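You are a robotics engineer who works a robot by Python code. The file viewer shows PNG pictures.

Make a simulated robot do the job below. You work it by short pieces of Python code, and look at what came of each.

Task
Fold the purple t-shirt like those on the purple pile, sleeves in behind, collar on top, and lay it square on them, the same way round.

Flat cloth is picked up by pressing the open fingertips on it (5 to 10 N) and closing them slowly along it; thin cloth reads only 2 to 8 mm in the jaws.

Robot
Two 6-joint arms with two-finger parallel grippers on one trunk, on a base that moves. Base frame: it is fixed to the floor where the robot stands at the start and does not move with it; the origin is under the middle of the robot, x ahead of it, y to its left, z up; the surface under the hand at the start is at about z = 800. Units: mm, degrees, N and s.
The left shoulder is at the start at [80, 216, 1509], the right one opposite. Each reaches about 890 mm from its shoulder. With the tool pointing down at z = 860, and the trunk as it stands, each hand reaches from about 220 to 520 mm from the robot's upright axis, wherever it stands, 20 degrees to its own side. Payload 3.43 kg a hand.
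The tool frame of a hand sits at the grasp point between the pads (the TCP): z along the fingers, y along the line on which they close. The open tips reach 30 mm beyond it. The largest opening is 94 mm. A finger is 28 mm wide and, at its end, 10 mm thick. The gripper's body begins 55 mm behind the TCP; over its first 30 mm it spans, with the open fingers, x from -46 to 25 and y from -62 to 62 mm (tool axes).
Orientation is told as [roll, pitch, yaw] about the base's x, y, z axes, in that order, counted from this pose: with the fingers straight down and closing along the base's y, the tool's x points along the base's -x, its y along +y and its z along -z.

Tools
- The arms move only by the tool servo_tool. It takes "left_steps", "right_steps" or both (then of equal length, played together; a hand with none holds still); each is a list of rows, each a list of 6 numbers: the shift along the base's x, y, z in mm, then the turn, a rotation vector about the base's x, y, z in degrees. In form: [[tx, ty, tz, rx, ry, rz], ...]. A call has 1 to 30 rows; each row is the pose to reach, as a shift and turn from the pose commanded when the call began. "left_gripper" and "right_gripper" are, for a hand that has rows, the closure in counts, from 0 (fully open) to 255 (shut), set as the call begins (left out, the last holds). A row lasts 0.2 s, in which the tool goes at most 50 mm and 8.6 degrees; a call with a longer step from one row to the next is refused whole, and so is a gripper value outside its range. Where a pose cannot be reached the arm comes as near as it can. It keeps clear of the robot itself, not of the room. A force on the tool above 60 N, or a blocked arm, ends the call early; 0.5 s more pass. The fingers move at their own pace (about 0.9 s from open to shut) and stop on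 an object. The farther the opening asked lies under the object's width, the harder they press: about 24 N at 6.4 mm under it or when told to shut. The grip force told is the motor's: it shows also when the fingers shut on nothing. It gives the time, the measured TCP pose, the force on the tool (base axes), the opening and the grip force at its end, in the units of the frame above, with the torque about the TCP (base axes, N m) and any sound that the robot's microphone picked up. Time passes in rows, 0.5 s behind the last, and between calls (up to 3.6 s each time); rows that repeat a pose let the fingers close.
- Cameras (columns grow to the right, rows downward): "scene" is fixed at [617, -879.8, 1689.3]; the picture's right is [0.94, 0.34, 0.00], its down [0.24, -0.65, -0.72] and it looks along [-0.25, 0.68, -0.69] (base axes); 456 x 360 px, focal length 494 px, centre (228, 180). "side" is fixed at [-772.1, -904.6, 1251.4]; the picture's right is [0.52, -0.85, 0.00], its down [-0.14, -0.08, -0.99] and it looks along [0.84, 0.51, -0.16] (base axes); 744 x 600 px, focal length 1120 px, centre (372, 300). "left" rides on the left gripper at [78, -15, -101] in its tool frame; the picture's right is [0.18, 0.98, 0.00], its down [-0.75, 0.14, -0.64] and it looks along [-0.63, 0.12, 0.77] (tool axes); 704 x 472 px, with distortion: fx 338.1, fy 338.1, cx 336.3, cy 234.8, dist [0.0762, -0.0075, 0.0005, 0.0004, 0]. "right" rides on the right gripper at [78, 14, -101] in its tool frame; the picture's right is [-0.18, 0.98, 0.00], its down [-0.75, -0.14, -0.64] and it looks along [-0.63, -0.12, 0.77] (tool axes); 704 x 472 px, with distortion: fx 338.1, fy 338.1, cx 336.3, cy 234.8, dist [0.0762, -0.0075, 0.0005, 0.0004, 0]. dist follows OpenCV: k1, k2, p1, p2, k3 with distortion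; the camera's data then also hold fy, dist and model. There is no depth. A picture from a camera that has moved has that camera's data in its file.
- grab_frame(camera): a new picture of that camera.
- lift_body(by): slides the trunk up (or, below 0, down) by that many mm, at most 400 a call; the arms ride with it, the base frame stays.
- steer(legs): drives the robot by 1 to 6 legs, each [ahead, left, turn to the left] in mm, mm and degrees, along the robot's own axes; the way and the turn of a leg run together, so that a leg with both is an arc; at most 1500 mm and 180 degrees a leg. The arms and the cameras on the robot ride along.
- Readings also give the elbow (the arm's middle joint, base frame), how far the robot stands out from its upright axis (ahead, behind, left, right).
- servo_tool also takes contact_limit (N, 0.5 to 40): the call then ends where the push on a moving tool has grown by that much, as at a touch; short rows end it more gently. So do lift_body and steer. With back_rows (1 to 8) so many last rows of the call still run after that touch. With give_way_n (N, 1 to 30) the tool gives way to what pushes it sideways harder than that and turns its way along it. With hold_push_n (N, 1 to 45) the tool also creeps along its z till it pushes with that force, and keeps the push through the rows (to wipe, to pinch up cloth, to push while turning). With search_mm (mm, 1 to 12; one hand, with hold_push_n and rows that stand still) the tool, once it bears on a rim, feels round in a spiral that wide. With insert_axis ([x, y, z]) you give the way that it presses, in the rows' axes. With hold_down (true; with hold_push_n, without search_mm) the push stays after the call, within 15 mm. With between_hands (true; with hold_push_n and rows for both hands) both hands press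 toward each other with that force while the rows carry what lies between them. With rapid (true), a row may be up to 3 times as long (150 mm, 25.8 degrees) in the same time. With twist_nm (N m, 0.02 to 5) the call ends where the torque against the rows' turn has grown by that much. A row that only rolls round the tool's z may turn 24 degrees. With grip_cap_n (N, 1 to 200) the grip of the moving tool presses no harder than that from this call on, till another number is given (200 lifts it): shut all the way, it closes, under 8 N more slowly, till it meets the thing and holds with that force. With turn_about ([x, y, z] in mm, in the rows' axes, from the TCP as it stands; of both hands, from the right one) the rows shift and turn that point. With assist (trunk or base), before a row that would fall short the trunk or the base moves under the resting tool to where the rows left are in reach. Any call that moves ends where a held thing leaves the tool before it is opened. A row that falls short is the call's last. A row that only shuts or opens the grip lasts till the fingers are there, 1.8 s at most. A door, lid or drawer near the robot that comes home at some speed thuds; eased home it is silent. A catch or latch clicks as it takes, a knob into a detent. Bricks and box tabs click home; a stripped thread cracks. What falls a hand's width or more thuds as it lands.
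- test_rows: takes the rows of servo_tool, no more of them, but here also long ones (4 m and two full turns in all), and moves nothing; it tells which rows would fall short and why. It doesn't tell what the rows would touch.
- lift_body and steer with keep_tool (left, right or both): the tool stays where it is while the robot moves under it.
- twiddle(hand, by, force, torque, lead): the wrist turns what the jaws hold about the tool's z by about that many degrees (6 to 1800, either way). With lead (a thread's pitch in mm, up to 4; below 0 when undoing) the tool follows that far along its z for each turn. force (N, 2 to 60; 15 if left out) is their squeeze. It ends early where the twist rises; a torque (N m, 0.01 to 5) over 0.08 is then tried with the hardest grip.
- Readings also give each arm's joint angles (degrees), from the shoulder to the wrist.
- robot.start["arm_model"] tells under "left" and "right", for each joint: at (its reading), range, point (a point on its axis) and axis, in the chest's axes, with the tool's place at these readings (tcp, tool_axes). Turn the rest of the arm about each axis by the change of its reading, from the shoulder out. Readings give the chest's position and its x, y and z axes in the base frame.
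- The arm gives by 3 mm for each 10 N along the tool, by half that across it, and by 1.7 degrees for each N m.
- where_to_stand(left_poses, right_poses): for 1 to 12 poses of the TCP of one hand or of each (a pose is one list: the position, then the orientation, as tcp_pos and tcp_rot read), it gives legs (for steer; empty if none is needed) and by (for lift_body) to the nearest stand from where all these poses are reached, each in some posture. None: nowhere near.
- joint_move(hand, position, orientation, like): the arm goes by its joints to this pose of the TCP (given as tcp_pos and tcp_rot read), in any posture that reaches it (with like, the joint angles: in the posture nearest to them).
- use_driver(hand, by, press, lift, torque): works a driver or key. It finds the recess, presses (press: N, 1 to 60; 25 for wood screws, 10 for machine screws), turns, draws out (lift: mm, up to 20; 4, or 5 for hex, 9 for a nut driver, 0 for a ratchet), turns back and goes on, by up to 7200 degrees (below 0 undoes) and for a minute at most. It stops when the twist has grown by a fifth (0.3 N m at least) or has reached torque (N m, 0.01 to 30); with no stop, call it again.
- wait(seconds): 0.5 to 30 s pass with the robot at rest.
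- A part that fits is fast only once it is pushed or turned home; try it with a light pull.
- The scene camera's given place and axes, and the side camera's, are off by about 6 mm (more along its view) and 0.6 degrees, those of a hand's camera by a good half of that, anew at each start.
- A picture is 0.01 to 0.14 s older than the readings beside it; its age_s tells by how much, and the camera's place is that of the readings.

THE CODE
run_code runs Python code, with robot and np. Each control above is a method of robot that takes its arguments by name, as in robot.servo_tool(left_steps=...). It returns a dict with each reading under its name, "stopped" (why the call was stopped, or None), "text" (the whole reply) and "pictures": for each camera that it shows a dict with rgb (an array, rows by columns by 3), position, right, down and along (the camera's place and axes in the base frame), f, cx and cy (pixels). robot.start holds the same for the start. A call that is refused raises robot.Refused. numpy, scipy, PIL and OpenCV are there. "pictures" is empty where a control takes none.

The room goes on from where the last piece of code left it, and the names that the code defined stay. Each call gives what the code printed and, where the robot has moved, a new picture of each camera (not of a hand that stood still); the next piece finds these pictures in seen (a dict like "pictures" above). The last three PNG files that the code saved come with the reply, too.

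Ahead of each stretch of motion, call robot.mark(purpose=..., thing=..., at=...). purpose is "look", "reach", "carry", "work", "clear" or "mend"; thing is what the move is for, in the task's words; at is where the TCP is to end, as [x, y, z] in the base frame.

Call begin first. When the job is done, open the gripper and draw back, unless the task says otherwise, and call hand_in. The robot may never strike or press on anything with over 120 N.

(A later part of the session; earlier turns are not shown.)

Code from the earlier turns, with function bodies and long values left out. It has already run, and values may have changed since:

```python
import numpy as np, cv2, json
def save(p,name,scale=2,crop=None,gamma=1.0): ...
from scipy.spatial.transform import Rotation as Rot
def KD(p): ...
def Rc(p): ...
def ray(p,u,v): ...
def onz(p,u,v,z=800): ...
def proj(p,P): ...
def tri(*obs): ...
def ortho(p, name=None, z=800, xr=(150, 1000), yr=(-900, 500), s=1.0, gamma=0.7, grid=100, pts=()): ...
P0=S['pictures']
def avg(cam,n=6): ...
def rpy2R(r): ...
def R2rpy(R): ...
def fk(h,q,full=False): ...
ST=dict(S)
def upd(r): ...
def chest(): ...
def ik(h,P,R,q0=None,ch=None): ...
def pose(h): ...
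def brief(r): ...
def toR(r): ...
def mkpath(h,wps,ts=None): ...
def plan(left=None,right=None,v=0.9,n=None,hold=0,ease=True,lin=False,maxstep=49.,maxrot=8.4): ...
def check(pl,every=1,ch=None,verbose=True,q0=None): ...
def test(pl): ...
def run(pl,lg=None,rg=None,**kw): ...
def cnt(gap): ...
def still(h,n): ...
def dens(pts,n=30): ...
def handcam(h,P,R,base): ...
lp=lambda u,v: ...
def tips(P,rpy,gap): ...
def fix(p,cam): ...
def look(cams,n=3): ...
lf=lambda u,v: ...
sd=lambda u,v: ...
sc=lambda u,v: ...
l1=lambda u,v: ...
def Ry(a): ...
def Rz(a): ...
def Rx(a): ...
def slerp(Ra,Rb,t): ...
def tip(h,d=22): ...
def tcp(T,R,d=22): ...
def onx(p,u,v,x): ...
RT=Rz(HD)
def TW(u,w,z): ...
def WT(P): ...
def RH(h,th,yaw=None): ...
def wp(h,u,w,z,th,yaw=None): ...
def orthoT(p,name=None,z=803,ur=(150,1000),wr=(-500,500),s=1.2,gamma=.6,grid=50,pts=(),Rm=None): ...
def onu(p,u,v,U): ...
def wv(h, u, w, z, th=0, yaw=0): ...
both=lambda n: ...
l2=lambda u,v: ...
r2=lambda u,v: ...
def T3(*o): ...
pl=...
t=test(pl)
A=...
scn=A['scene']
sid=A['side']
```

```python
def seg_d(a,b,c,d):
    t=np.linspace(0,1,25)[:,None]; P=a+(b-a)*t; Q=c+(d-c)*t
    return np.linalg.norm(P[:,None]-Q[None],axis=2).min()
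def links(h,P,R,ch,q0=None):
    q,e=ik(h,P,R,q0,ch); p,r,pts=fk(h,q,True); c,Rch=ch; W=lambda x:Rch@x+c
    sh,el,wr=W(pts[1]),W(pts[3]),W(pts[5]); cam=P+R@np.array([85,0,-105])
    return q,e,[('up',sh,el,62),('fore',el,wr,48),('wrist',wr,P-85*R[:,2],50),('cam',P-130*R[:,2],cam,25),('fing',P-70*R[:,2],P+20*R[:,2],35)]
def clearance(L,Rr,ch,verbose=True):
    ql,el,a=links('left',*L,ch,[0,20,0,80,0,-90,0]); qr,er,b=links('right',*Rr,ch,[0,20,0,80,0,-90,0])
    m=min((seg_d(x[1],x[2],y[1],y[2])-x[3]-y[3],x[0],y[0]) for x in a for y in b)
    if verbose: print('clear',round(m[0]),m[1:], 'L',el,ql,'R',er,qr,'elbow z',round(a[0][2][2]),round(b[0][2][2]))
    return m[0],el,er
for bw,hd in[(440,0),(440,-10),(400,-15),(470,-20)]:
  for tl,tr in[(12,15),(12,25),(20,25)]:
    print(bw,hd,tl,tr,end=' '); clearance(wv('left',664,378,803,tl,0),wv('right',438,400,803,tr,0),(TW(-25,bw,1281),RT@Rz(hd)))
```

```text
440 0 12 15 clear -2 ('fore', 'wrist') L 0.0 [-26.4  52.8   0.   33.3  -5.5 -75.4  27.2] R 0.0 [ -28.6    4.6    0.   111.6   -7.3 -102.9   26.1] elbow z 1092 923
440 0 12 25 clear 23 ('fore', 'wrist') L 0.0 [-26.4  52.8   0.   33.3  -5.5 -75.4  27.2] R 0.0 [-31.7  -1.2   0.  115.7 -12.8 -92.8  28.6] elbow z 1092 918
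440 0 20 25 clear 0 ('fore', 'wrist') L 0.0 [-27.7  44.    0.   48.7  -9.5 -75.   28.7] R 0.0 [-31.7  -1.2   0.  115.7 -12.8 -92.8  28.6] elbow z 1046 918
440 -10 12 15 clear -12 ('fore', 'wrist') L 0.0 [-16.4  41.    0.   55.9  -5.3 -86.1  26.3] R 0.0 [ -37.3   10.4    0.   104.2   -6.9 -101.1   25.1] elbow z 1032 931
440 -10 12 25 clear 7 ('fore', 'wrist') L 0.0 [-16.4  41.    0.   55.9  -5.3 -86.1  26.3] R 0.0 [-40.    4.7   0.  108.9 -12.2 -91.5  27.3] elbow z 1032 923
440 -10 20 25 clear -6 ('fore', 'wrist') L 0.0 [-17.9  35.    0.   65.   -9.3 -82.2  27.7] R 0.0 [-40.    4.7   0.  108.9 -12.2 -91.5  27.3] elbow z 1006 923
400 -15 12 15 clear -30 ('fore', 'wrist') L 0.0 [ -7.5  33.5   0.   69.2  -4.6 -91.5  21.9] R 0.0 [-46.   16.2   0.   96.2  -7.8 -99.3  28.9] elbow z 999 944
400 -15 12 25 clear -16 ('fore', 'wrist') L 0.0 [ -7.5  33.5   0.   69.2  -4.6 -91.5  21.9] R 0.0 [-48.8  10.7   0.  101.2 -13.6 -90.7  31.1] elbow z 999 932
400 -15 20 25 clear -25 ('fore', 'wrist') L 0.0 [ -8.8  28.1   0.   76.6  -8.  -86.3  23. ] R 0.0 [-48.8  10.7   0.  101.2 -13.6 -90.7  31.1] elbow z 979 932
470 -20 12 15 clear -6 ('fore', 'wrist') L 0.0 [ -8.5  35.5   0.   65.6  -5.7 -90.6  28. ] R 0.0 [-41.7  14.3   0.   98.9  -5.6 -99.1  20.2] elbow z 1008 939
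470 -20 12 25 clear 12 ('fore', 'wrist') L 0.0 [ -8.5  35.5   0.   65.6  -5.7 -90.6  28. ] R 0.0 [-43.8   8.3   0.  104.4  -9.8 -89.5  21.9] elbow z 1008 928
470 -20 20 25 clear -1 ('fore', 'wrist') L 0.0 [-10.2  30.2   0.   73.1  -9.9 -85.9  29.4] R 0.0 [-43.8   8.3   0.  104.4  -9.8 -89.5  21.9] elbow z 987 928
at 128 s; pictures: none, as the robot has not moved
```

```python
def wv(h,u,w,z,th=0,yaw=0,ph=0):
    R=RT@Rx(ph)@Ry(-th)@rpy2R([0,0,yaw]); return (TW(u,w,z)-30*R[:,2],R)
for zc in(1281,1330):
  for bw in(460,490):
    print('---',zc,bw)
    ch=(TW(-28,bw,zc),RT)
    for L_,R_ in[((658,378,890,24,0,-8),(438,400,890,30,0,0)),((658,378,806,18,0,-8),(438,400,806,24,0,0)),((658,355,806,18,0,-8),(438,378,806,24,0,0)),((658,295,895,26,0,-8),(438,318,895,32,0,0)),((650,280,835,28,0,-10),(430,303,835,28,0,0))]:
        clearance(wv('left',*L_),wv('right',*R_),ch)
```

```text
--- 1281 460
clear 9 ('fore', 'wrist') L 0.0 [-27.7  40.8   0.   68.7  -4.4 -84.7  28.8] R 0.0 [ -30.1    0.8    0.   128.8  -14.9 -102.7   23.3] elbow z 1031 919
clear 20 ('fore', 'wrist') L 0.0 [-26.5  43.7   0.   49.8  -1.2 -73.9  27.9] R 0.0 [-28.2  -1.6   0.  117.  -11.1 -93.9  25.3] elbow z 1045 918
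clear 28 ('fore', 'wrist') L 0.0 [-28.5  46.6   0.   44.3  -1.9 -71.3  30.1] R 0.0 [-24.7  -3.1   0.  118.6  -9.8 -93.4  22.2] elbow z 1059 917
clear 34 ('fore', 'wrist') L 0.0 [-34.9  48.5   0.   54.5  -8.7 -77.3  36.7] R 0.0 [-15.7  -4.9   0.  135.2  -8.3 -99.2  12.1] elbow z 1069 917
clear 38 ('fore', 'wrist') L 0.0 [-36.4  46.1   0.   47.4  -9.8 -65.5  40.7] R 0.0 [-12.3  -9.    0.  128.6  -5.8 -92.2  10.7] elbow z 1057 917
--- 1281 490
clear 18 ('fore', 'wrist') L 0.0 [-30.3  43.6   0.   63.6  -5.5 -82.5  31.5] R 0.0 [ -25.1   -1.2    0.   131.1  -12.5 -102.    19.4] elbow z 1044 918
clear 32 ('fore', 'wrist') L 0.0 [-29.1  47.7   0.   42.3  -2.1 -70.4  30.7] R 0.0 [-23.4  -3.6   0.  119.1  -9.3 -93.3  21. ] elbow z 1065 917
clear 41 ('fore', 'wrist') L 0.0 [-30.9  51.8   0.   34.3  -2.8 -66.6  32.9] R 0.0 [-19.6  -4.9   0.  120.4  -7.8 -92.8  17.7] elbow z 1086 917
clear 44 ('fore', 'wrist') L 0.0 [-37.2  53.    0.   45.7  -9.9 -73.4  39.7] R 0.0 [ -9.5  -6.    0.  136.3  -5.  -98.7   7.3] elbow z 1093 917
clear 48 ('fore', 'wrist') L 0.0 [-38.6  51.9   0.   36.1 -11.5 -60.6  44.3] R 0.0 [ -6.1  -9.8   0.  129.4  -2.8 -91.7   5.3] elbow z 1087 918
--- 1330 460
clear 15 ('fore', 'wrist') L 0.0 [-27.7  39.3   0.   62.6  -4.5 -77.1  29.4] R 0.0 [-30.1  -3.1   0.  123.2 -14.5 -93.4  25.8] elbow z 1073 966
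clear 33 ('fore', 'wrist') L 0.0 [-26.5  46.    0.   36.7  -1.3 -63.   28.2] R 0.0 [-28.2  -3.5   0.  110.  -11.1 -85.1  27. ] elbow z 1105 966
clear 45 ('fore', 'wrist') L 0.0 [-28.5  50.8   0.   27.2  -2.1 -58.4  30.5] R 0.0 [-24.7  -5.1   0.  111.6  -9.8 -84.6  23.7] elbow z 1130 966
clear 43 ('fore', 'wrist') L 0.0 [-34.9  48.    0.   46.7  -9.1 -69.1  38.1] R 0.0 [-15.7  -9.2   0.  129.4  -8.2 -89.2  13.5] elbow z 1115 967
clear 48 ('fore', 'wrist') L 0.0 [-36.4  48.6   0.   33.8 -11.  -54.5  43.1] R 0.0 [-12.3 -11.6   0.  121.8  -5.8 -82.7  11.7] elbow z 1118 968
--- 1330 490
clear 25 ('fore', 'wrist') L 0.0 [-30.3  42.4   0.   56.9  -5.7 -74.8  32.3] R 0.0 [-25.1  -5.3   0.  125.5 -12.2 -92.5  21.5] elbow z 1087 966
clear 52 ('fore', 'wrist') L 0.0 [-29.1  53.1   0.   22.5  -2.4 -56.1  31.3] R 0.0 [-23.4  -5.6   0.  112.1  -9.3 -84.3  22.5] elbow z 1142 966
clear 64 ('fore', 'wrist') L 6.3 [-30.9  58.    0.   12.5  -3.3 -50.   33.8] R 0.0 [-19.6  -6.9   0.  113.3  -7.9 -83.8  18.9] elbow z 1169 966
clear 54 ('fore', 'wrist') L 0.0 [-37.2  53.8   0.   35.3 -10.6 -64.   41.5] R 0.0 [ -9.5 -10.2   0.  130.3  -5.  -88.5   8.2] elbow z 1146 967
clear 49 ('cam', 'fing') L 4.0 [-38.6  59.1   0.   12.5 -14.3 -43.8  48.9] R 0.0 [ -6.1 -12.4   0.  122.4  -2.9 -82.2   5.8] elbow z 1176 968
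at 128 s; pictures: none, as the robot has not moved
```

```python
sd0=P0['sidec']; sc0=P0['scenec']
# wood top edge: match the scene corner with the side picture's edge line
for uv in[(296,68),(456,120)]:
    o,d=sc0['position'],ray(sc0,*uv); n=np.cross(ray(sd0,0,385),ray(sd0,297,330)); t_=(sd0['position']-o)@n/(d@n); print('wood',WT(o+d*t_))
print('wood leg',[WT(onz(sc0,306,82,z)) for z in (700,740)])
save(sc0,'a.png',6,crop=(270,0,456,140),gamma=.7)
off=np.array([-28+10,475-36,0])
def rel(h,u,w,z,*a): return wv(h,u-off[0],w-off[1],z,*a)
pl=plan(left=[wv('left',474,278,880,22,24),wv('left',560,180,925,24,12,-4),rel('left',655,378,905,24,0,-8)],right=[wv('right',582,-236,865,18,90),wv('right',490,-170,905,28,45),rel('right',432,400,895,30,0,0)],v=.9)
for k in pl: pl[k]=[[0,0,0,0,0,0]]*2+pl[k]
check(pl); t=test(pl)
def plan_clear(pl,step=2):
    PL,RL=pose('left');PR,RR=pose('right'); ms=[]
    for a,b in list(zip(pl['left_steps'],pl['right_steps']))[::-1][::step][::-1]:
        ms.append(round(clearance((PL+a[:3],Rot.from_rotvec(np.radians(a[3:])).as_matrix()@RL),(PR+b[:3],Rot.from_rotvec(np.radians(b[3:])).as_matrix()@RR),chest(),False)[0]))
    print('clearances',ms)
plan_clear(pl)
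```

```text
wood [204.1 661.7 791. ]
wood [747.7 640.6 797.4]
wood leg [array([218.7, 734.1, 700. ]), array([241.9, 675.2, 740. ])]
left rows 18 max err 0.0 at 0 qend [-29.7  42.7   0.   68.   -5.  -85.9  30.1] max dq 10.0
right rows 18 max err 0.0 at 0 qend [ -27.7   -0.9    0.   131.8  -14.1 -103.5   21.6] max dq 10.0
every row is in reach
clearances [307, 307, 307, 307, 281, 208, 120, 56, 16]
at 128 s; pictures: scene, side, a.png
```

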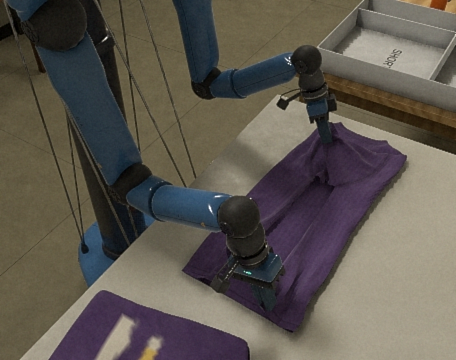

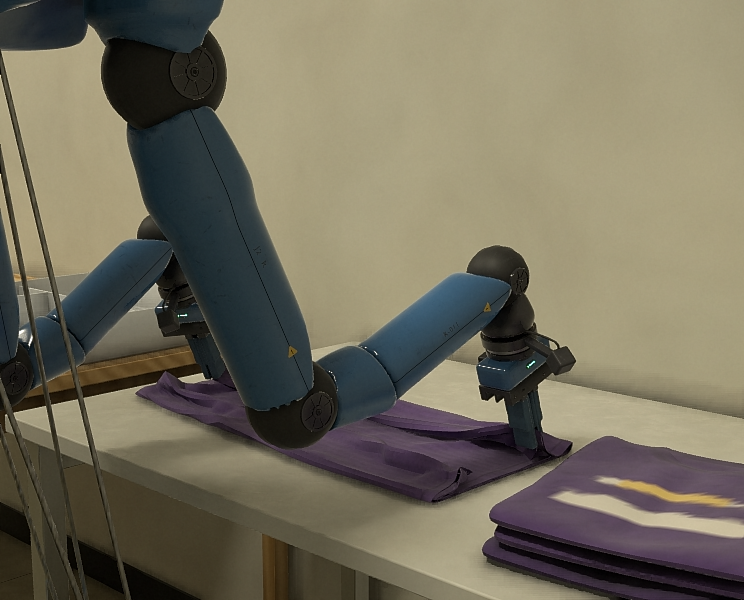

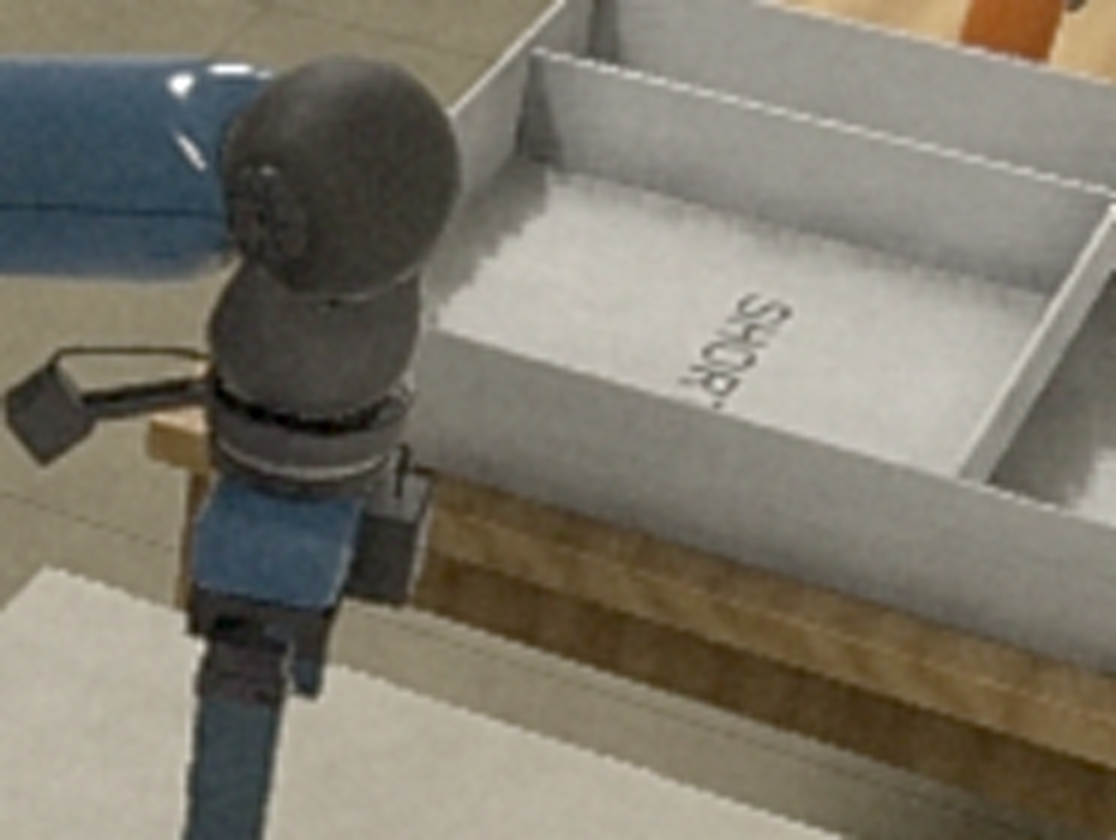

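```python
robot.mark(purpose='clear',thing='purple t-shirt far side',at=[round(x) for x in TW(435,-39,921)])
r=run(pl,lg=cnt(50),rg=cnt(50))
A=look(['scene','side'],3)
orthoT(A['scene'],'c.png',z=812,grid=100)
save(A['side'],'b.png',3,crop=(130,330,600,510),gamma=.5)
```

```text
t 133.0 stopped: None
  left [632.8, -199.2, 931.6] [-8.6, -23.6, -8.5] F [0.0, 0.5, -1.2] gap 49.8 gf 0.0 q [-29.8, 42.8, 0.0, 67.7, -5.2, -86.0, 30.7]
  right [416.1, -132.5, 920.4] [0.2, -29.9, -12.8] F [-3.1, -2.1, -0.7] gap 50.5 gf 0.1 q [-27.6, -0.9, 0.0, 131.8, -13.9, -103.6, 21.8]
  chest [-1.7, 37.1, 1281.4] [1.6, 36.8, -12.0]
  wall 65.2
at 133 s; pictures: scene, right, left, side, c.png, b.png
```

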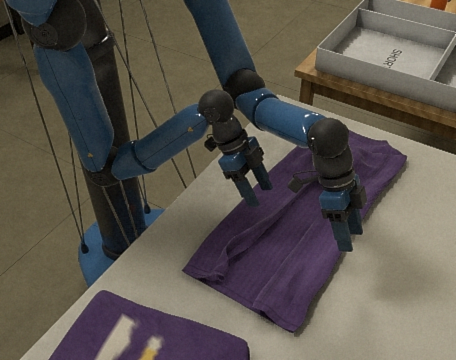

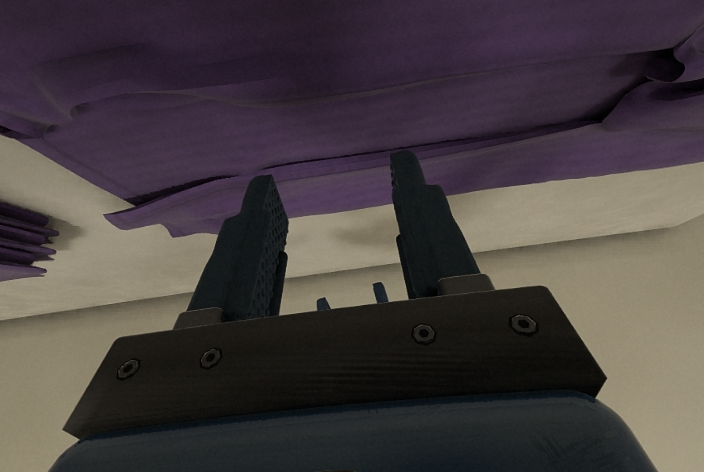

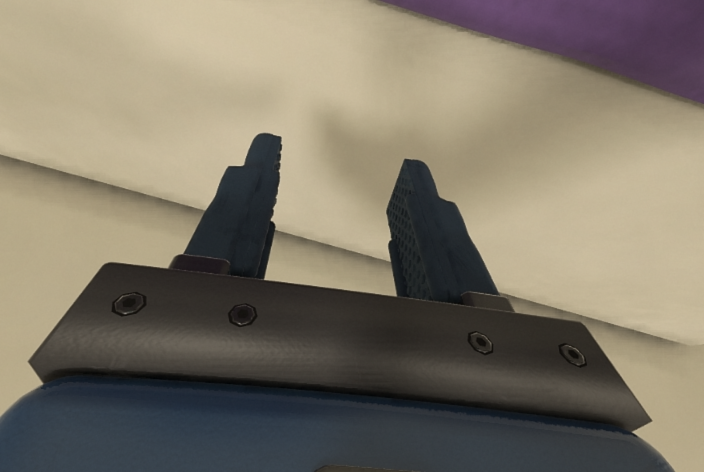

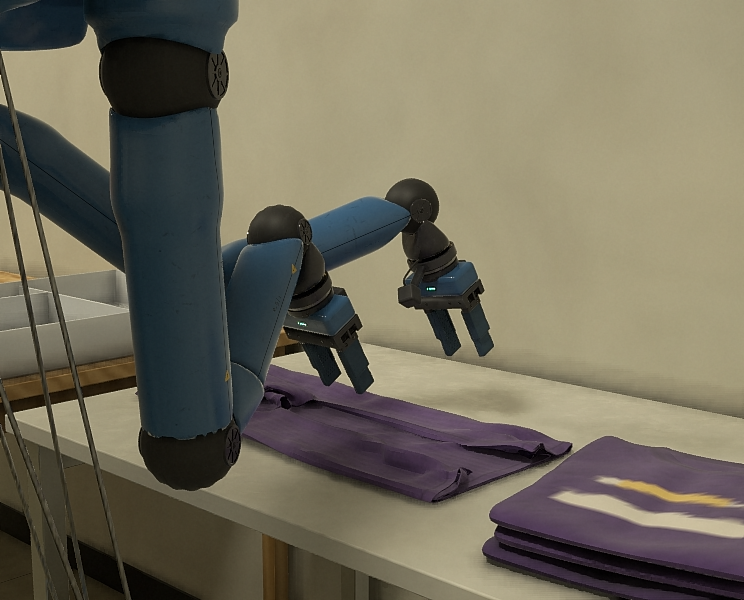

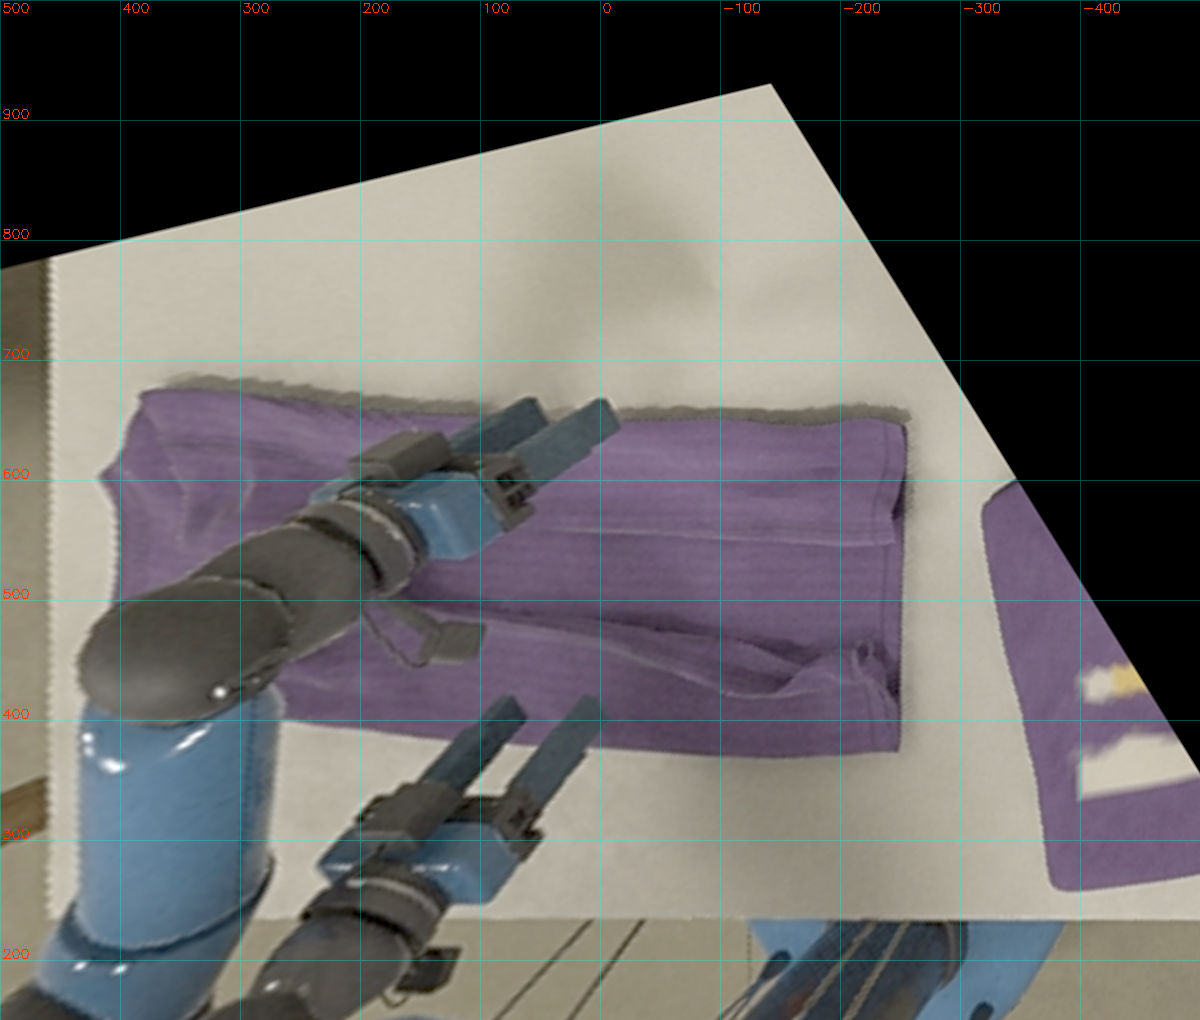

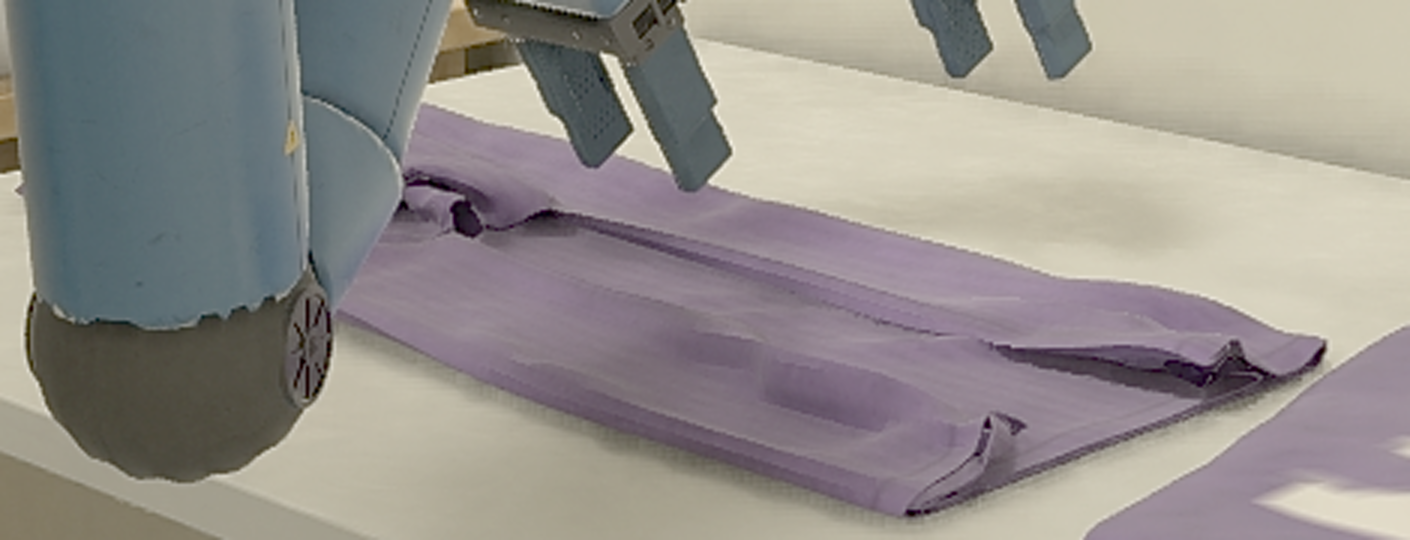

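```python
robot.mark(purpose='reach',thing='purple t-shirt shoulders',at=[round(x) for x in TW(430,400,833)])
r=upd(robot.steer(legs=[[-14,439,0]])); brief(r)
print(WT(tip('left',30)),WT(tip('right',30)),WT(ST['chest position']))
A=look(['scene','left','right','side'],3)
orthoT(A['left'],'a.png',z=812,ur=(560,800),wr=(240,480),s=4,grid=50,gamma=.5)
orthoT(A['right'],'b.png',z=812,ur=(360,640),wr=(220,480),s=4,grid=50,gamma=.5)
orthoT(A['scene'],'c.png',z=812,grid=100)
```

```text
t 139.1 stopped: stopped in leg 1: the robot was blocked (the scanner: something stands in the base's way); the commanded pose is now the measured one
  left [671.5, 16.7, 931.7] [-8.7, -23.6, -8.5] F [0.7, -0.5, 0.1] gap 49.8 gf 0.0 q [-29.7, 42.8, 0.0, 67.7, -5.2, -86.0, 30.6]
  right [454.5, 83.2, 920.6] [0.2, -29.8, -12.8] F [-3.3, 0.4, -2.3] gap 50.5 gf 0.1 q [-27.5, -0.9, 0.0, 131.9, -13.8, -103.6, 21.7]
  chest [37.0, 253.6, 1281.4] [36.3, 252.5, -12.0]
[664.1 157.9 904.5] [440.6 179.6 894.6] [ -18.8  255.6 1281.4]
at 139 s; pictures: scene, right, left, side, a.png, b.png, c.png
```

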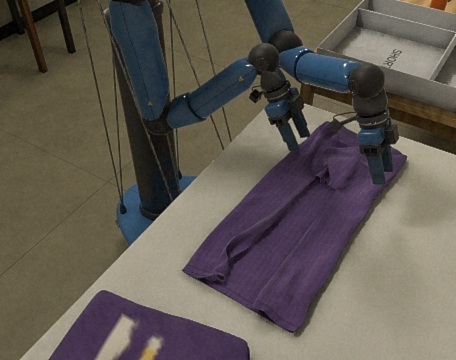

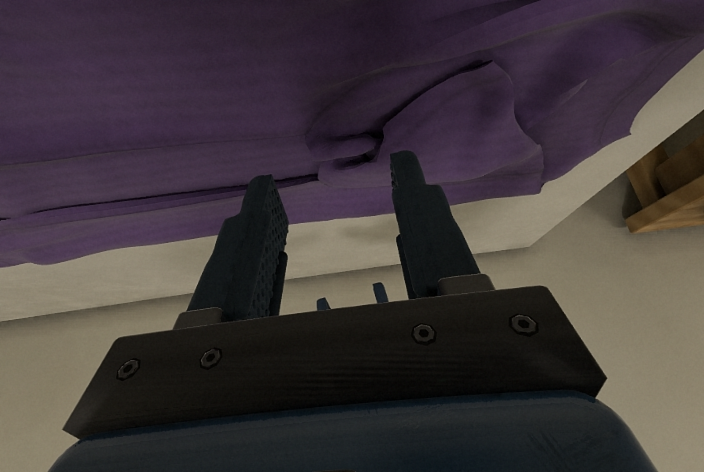

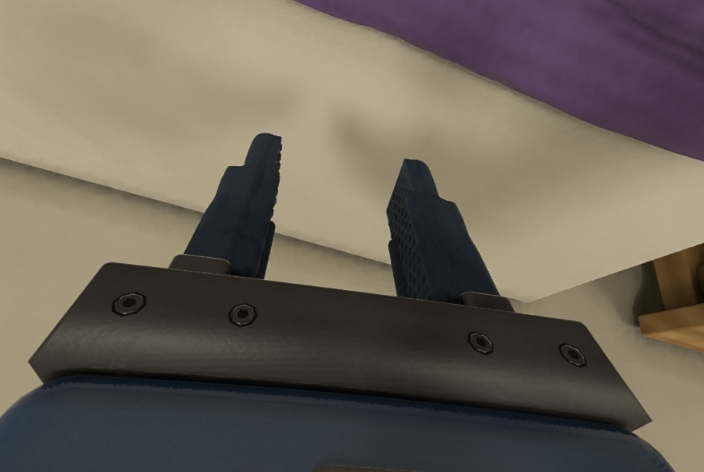

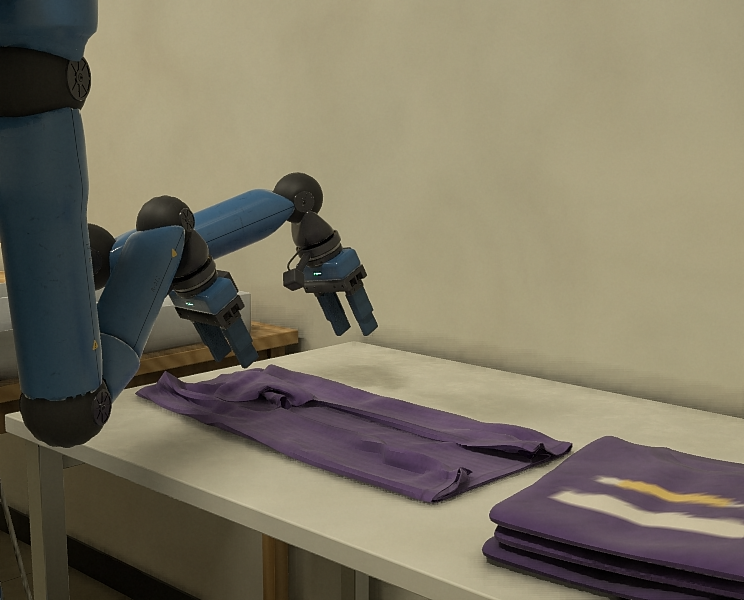

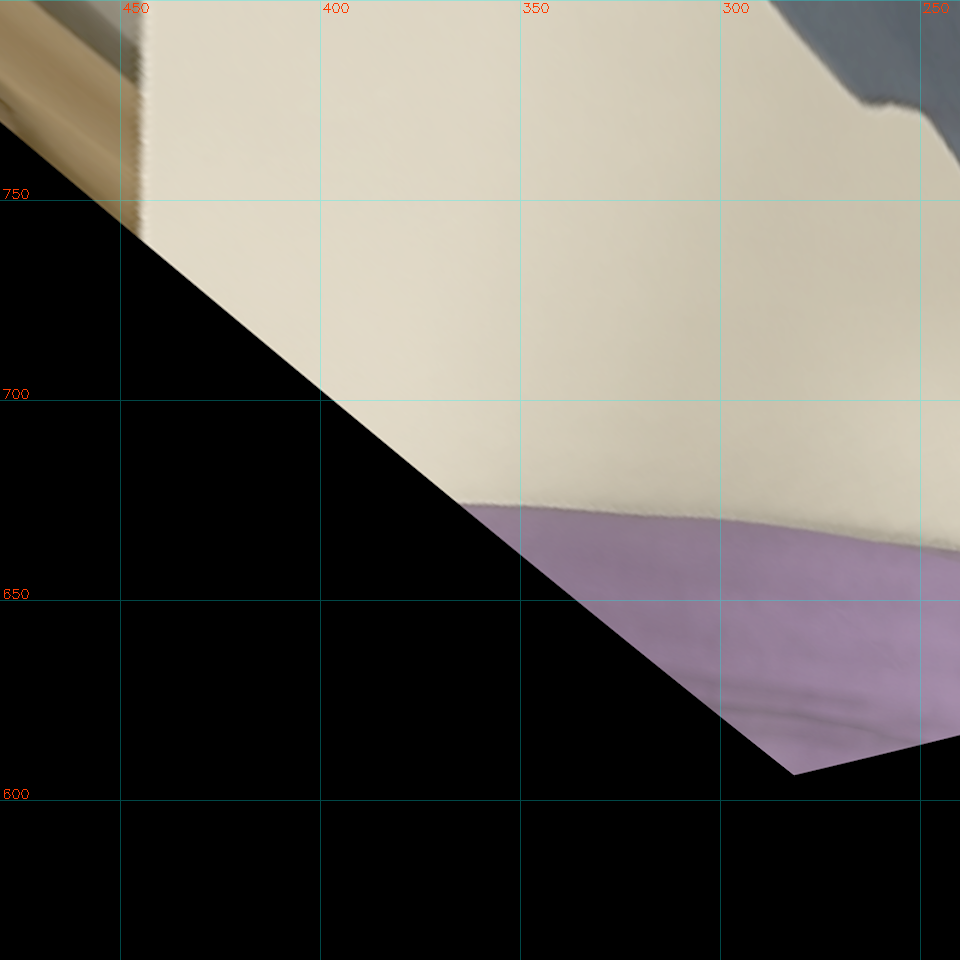

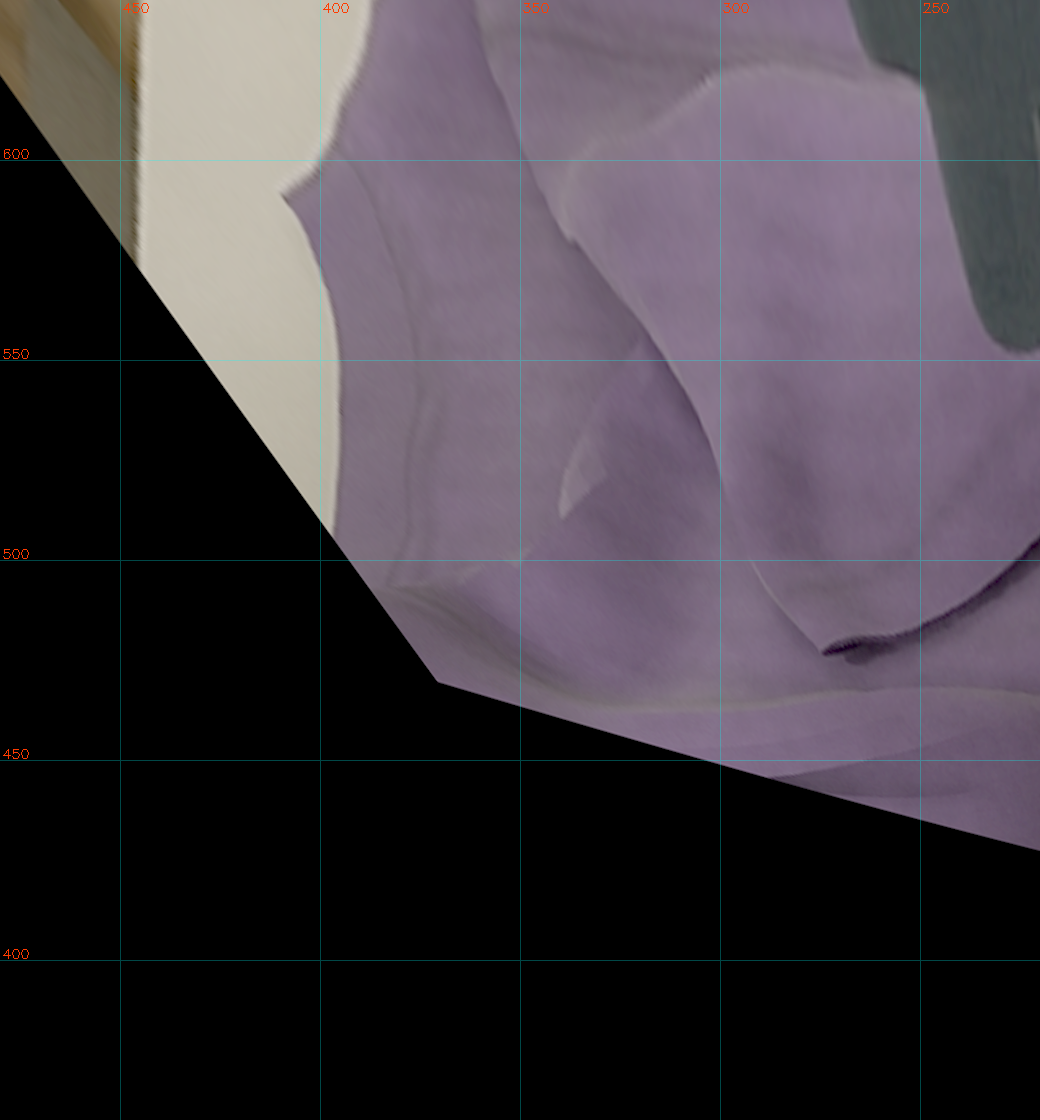

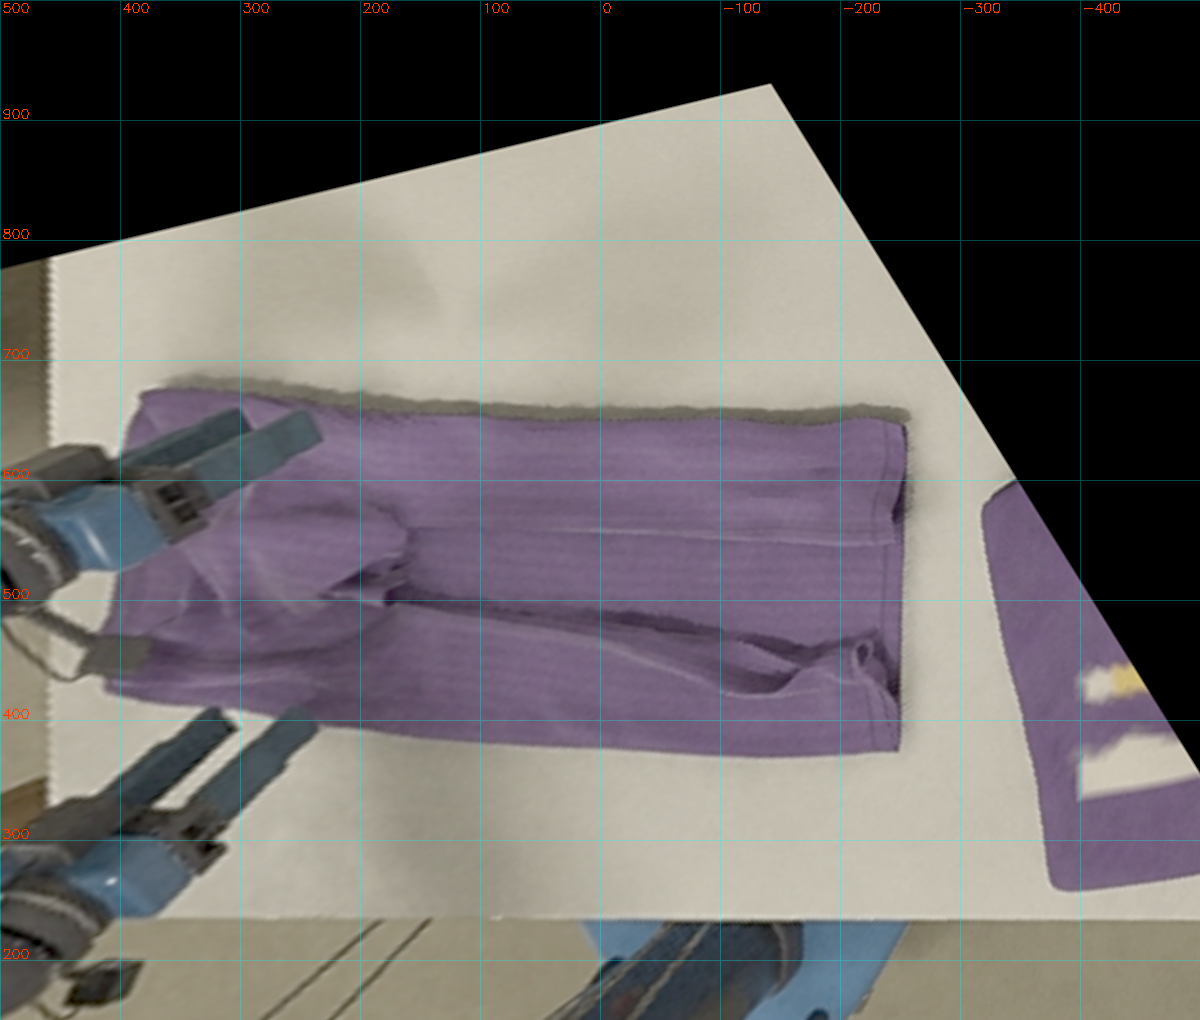

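```python
print(r['text'])
ch=chest()
for L_,R_ in[((432,392,885,30,0,-8),(650,368,885,28,0,-4)),((438,392,806,18,0,-8),(658,368,806,24,0,-6)),((438,300,895,28,0,-4),(658,280,895,22,0,0)),((438,270,895,28,0,-8),(658,250,895,22,0,5)),((430,270,835,24,0,-8),(650,250,835,18,0,8))]:
    clearance(wv('left',*L_),wv('right',*R_),ch)
pl=plan(left=[wv('left',610,300,925,26,0,-8),wv('left',500,385,915,30,0,-8),wv('left',432,392,890,30,0,-8)],right=[wv('right',455,140,905,30,0,0),wv('right',560,220,910,30,0,0),wv('right',648,368,890,28,0,-4)],v=.85)
check(pl); t=test(pl); plan_clear(pl,1)
```

```text
clock: 139.1
left_tcp_pos: [671.5, 16.7, 931.7]
left_tcp_rot: [-8.7, -23.6, -8.5]
left_force: [0.7, -0.5, 0.1]
left_torque: [0.23, 0.27, -0.04]
left_finger_gap: 49.8
left_grip_force: 0.0
left_joint angles: [-29.7, 42.8, 0.0, 67.7, -5.2, -86.0, 30.6]
left_elbow: [364.0, 266.0, 1041.0]
right_tcp_pos: [454.5, 83.2, 920.6]
right_tcp_rot: [0.2, -29.8, -12.8]
right_force: [-3.3, 0.4, -2.3]
right_torque: [-0.02, -0.44, 0.01]
right_finger_gap: 50.5
right_grip_force: 0.1
right_joint angles: [-27.5, -0.9, 0.0, 131.9, -13.8, -103.6, 21.7]
right_elbow: [100.0, 35.0, 919.0]
trunk travel left (down, up): [-613.0, 227.0]
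robot x, y, heading: [36.3, 252.5, -12.0]
stands out: [700.0, 390.0, 350.0, 370.0]
chest position: [37.0, 253.6, 1281.4]
chest axes: [[0.9782, -0.2079, -0.0002], [0.2079, 0.9782, 0.0001], [0.0002, -0.0001, 1.0]]
stops so far: 1
stopped in leg 1: the robot was blocked (the scanner: something stands in the base's way); the commanded pose is now the measured one
clear 42 ('wrist', 'fore') L 0.0 [-11.9  -7.5   0.  136.1   1.1 -97.6  14. ] R 0.0 [-35.1  42.3   0.   63.9 -18.9 -85.1  32.7] elbow z 917 1038
clear 39 ('wrist', 'fore') L 0.0 [ -9.6  -4.3   0.  121.    4.7 -97.6  11.8] R 0.0 [-34.5  47.8   0.   40.5 -19.1 -72.3  37. ] elbow z 917 1065
clear 19 ('wrist', 'fore') L 0.0 [ -30.9    1.8    0.   129.5  -11.  -104.6   26.1] R 0.0 [-24.8  38.5   0.   74.9  -9.2 -93.3  23.1] elbow z 920 1021
clear 29 ('wrist', 'fore') L 0.0 [ -33.3    2.8    0.   127.9   -8.9 -102.7   30.7] R 0.0 [-20.1  35.3   0.   80.5  -3.2 -93.5  20.7] elbow z 921 1007
clear 46 ('wrist', 'fore') L 0.0 [-32.5  -0.8   0.  121.2  -6.2 -95.9  31.7] R 0.0 [-18.6  33.3   0.   73.7   1.4 -87.4  20.5] elbow z 919 999
left rows 14 max err 0.0 at 0 qend [-11.9  -7.    0.  136.7   1.1 -98.7  14. ] max dq 9.0
right rows 14 max err 0.0 at 0 qend [-35.2  42.2   0.   65.1 -19.  -86.1  32.5] max dq 11.0
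every row is in reach
clearances [27, 53, 77, 95, 115, 120, 104, 90, 81, 73, 56, 45, 44, 41]
at 139 s; pictures: scene, side
```

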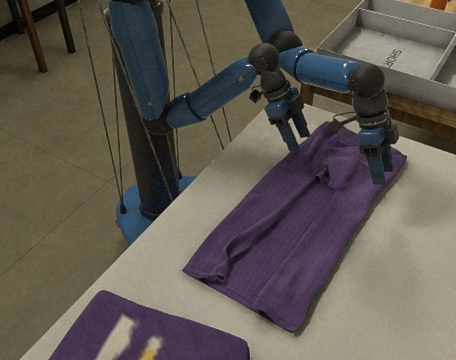

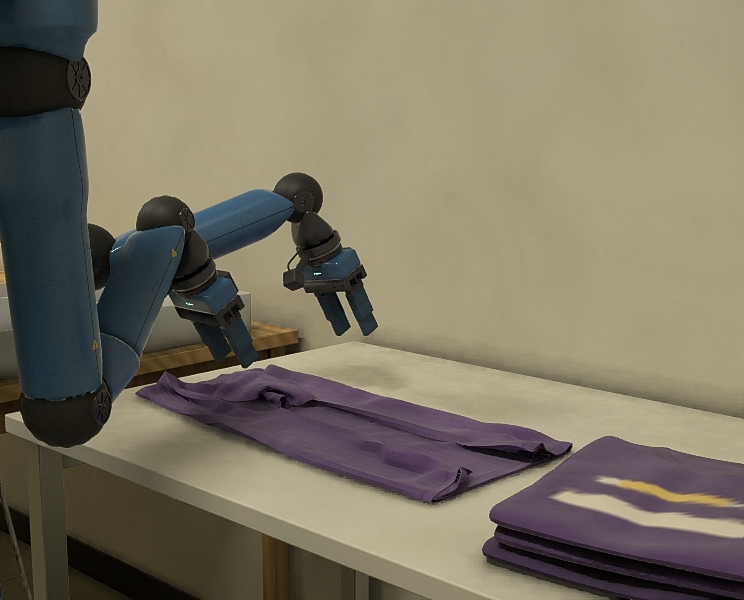

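```python
A1=A
robot.mark(purpose='reach',thing='purple t-shirt shoulders',at=[round(x) for x in TW(430,395,833)])
r=run(pl)
A=look(['scene','left','right','side'],3)
orthoT(A['left'],'a.png',z=808,ur=(380,620),wr=(240,480),s=4,grid=50,gamma=.5)
orthoT(A['right'],'b.png',z=808,ur=(560,760),wr=(240,480),s=4,grid=50,gamma=.5)
```

```text
t 142.4 stopped: None
  left [492.5, 296.2, 915.7] [-9.2, -29.7, -8.1] F [1.0, -0.5, -0.4] gap 49.8 gf 0.0 q [-11.9, -7.0, 0.0, 136.8, 1.1, -98.8, 13.9]
  right [698.5, 224.2, 916.5] [-4.3, -28.1, -10.7] F [-3.9, -0.9, -0.7] gap 50.5 gf 0.0 q [-35.3, 42.0, 0.0, 65.5, -19.0, -86.1, 32.7]
  chest [36.9, 253.8, 1281.4] [36.3, 252.5, -12.0]
  wall 2.5
at 142 s; pictures: scene, right, left, side, a.png, b.png
```

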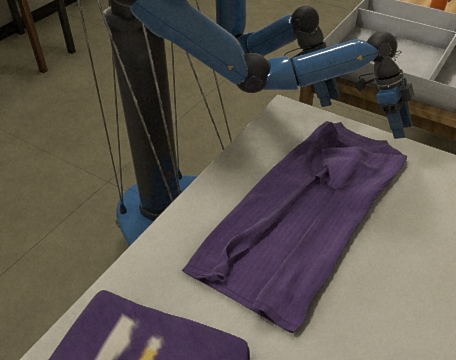

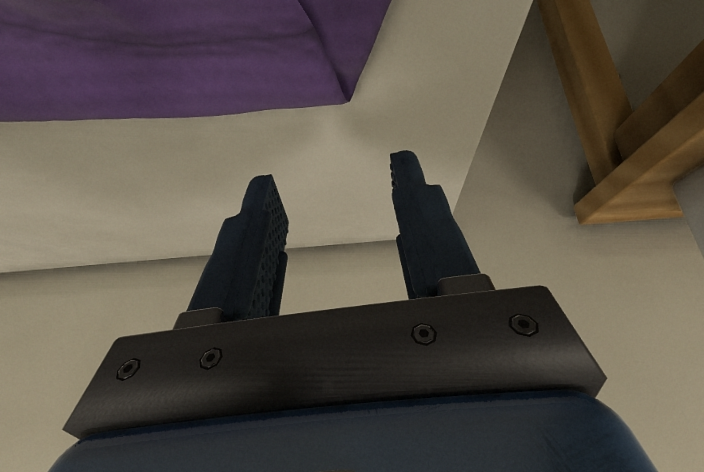

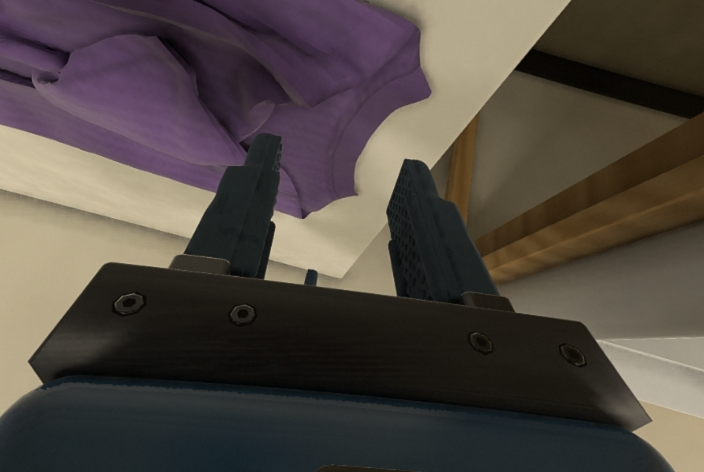

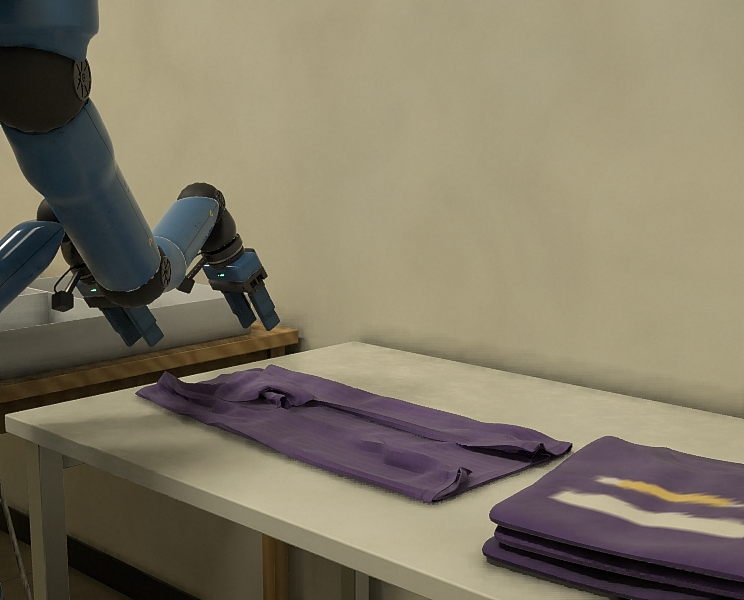

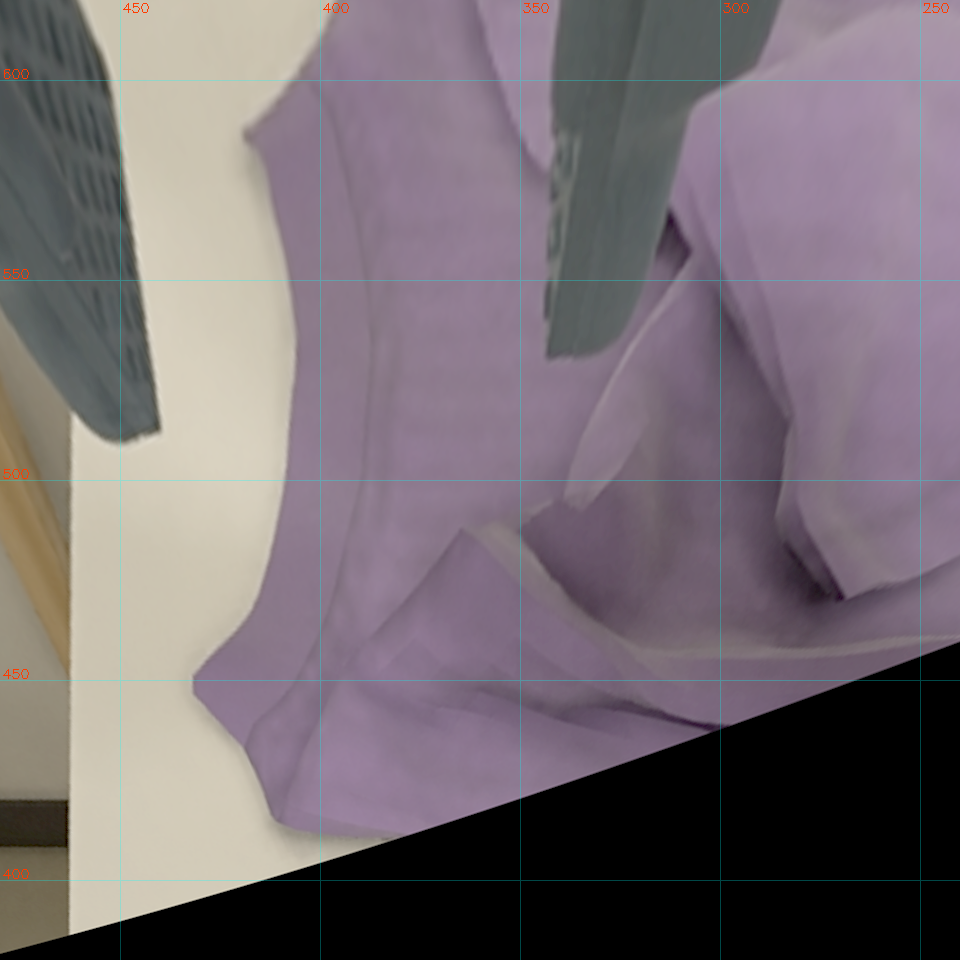

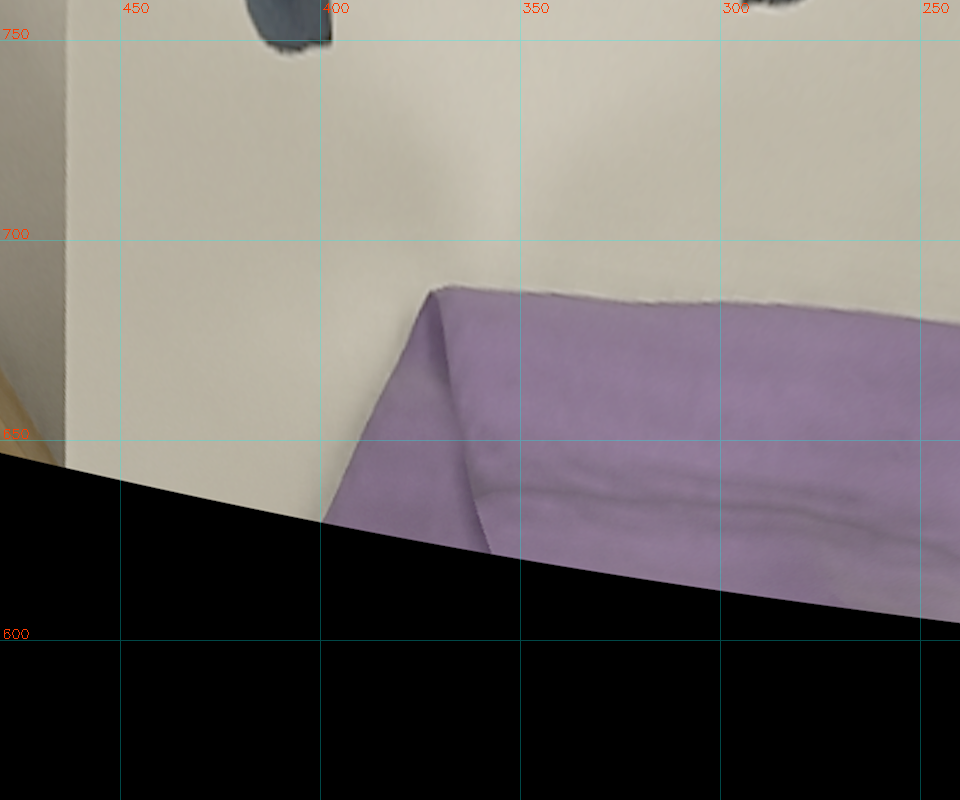

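```python
def wv(h,u,w,z,th=0,yaw=0,ph=0,az=0):
    R=RT@Rz(az)@Rx(ph)@Ry(-th)@rpy2R([0,0,yaw]); return (TW(u,w,z)-30*R[:,2],R)
pl=plan(left=[wv('left',442,364,850,25,0,0,-12),wv('left',443,362,812.5,24,0,0,-12)],right=[wv('right',650,350,880,26,0,-2),wv('right',652,345,865,24,0,0)],v=.5)
check(pl); t=test(pl); plan_clear(pl,1)
if 'short' not in t['text']:
    robot.mark(purpose='work',thing='purple t-shirt near shoulder',at=[round(x) for x in TW(390,365,840)])
    r=run(pl,contact_limit=None) if False else run(pl)
    pl=plan(left=[wv('left',400,362,812,24,0,0,-12)],n=6)
    r=run(pl)
    A=look(['scene','left','side'],2)
    save(A['left'],'a.png',2,crop=(0,0,560,300),gamma=.5)
    save(A['scene'],'b.png',7,crop=(260,90,420,210),gamma=.5)
```

```text
left rows 7 max err 0.0 at 0 qend [-17.8  -5.2   0.  122.   -2.1 -92.8   4.7] max dq 4.0
right rows 7 max err 0.0 at 0 qend [-31.1  40.6   0.   64.9 -12.4 -84.9  30.5] max dq 2.0
every row is in reach
clearances [37, 32, 29, 28, 31, 40, 44]
t 144.1 stopped: None
  left [500.0, 263.0, 840.0] [-0.2, -24.3, -24.3] F [1.0, -0.4, 1.9] gap 50.0 gf 0.3 q [-17.6, -5.4, 0.0, 122.1, -2.0, -92.5, 4.7]
  right [699.3, 198.0, 892.4] [-0.4, -23.9, -12.2] F [-1.8, -1.0, -0.6] gap 50.5 gf 0.1 q [-31.2, 40.7, 0.0, 64.7, -12.6, -85.1, 30.3]
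  chest [36.9, 253.8, 1281.4] [36.3, 252.5, -12.0]
  wall 15.0
t 146.3 stopped: None
  left [458.5, 270.6, 839.1] [0.2, -24.0, -24.5] F [0.9, 1.4, 0.2] gap 49.8 gf 0.0 q [-20.9, -11.5, 0.0, 127.9, -3.6, -92.6, 7.5]
  right [699.6, 198.1, 891.9] [-0.4, -23.9, -12.2] F [-1.5, -0.9, -1.0] gap 50.5 gf 0.1 q [-31.2, 40.8, 0.0, 64.6, -12.6, -85.0, 30.3]
  chest [37.0, 253.8, 1281.4] [36.3, 252.5, -12.0]
  wall 67.0
at 146 s; pictures: scene, right, left, side, a.png, b.png
```

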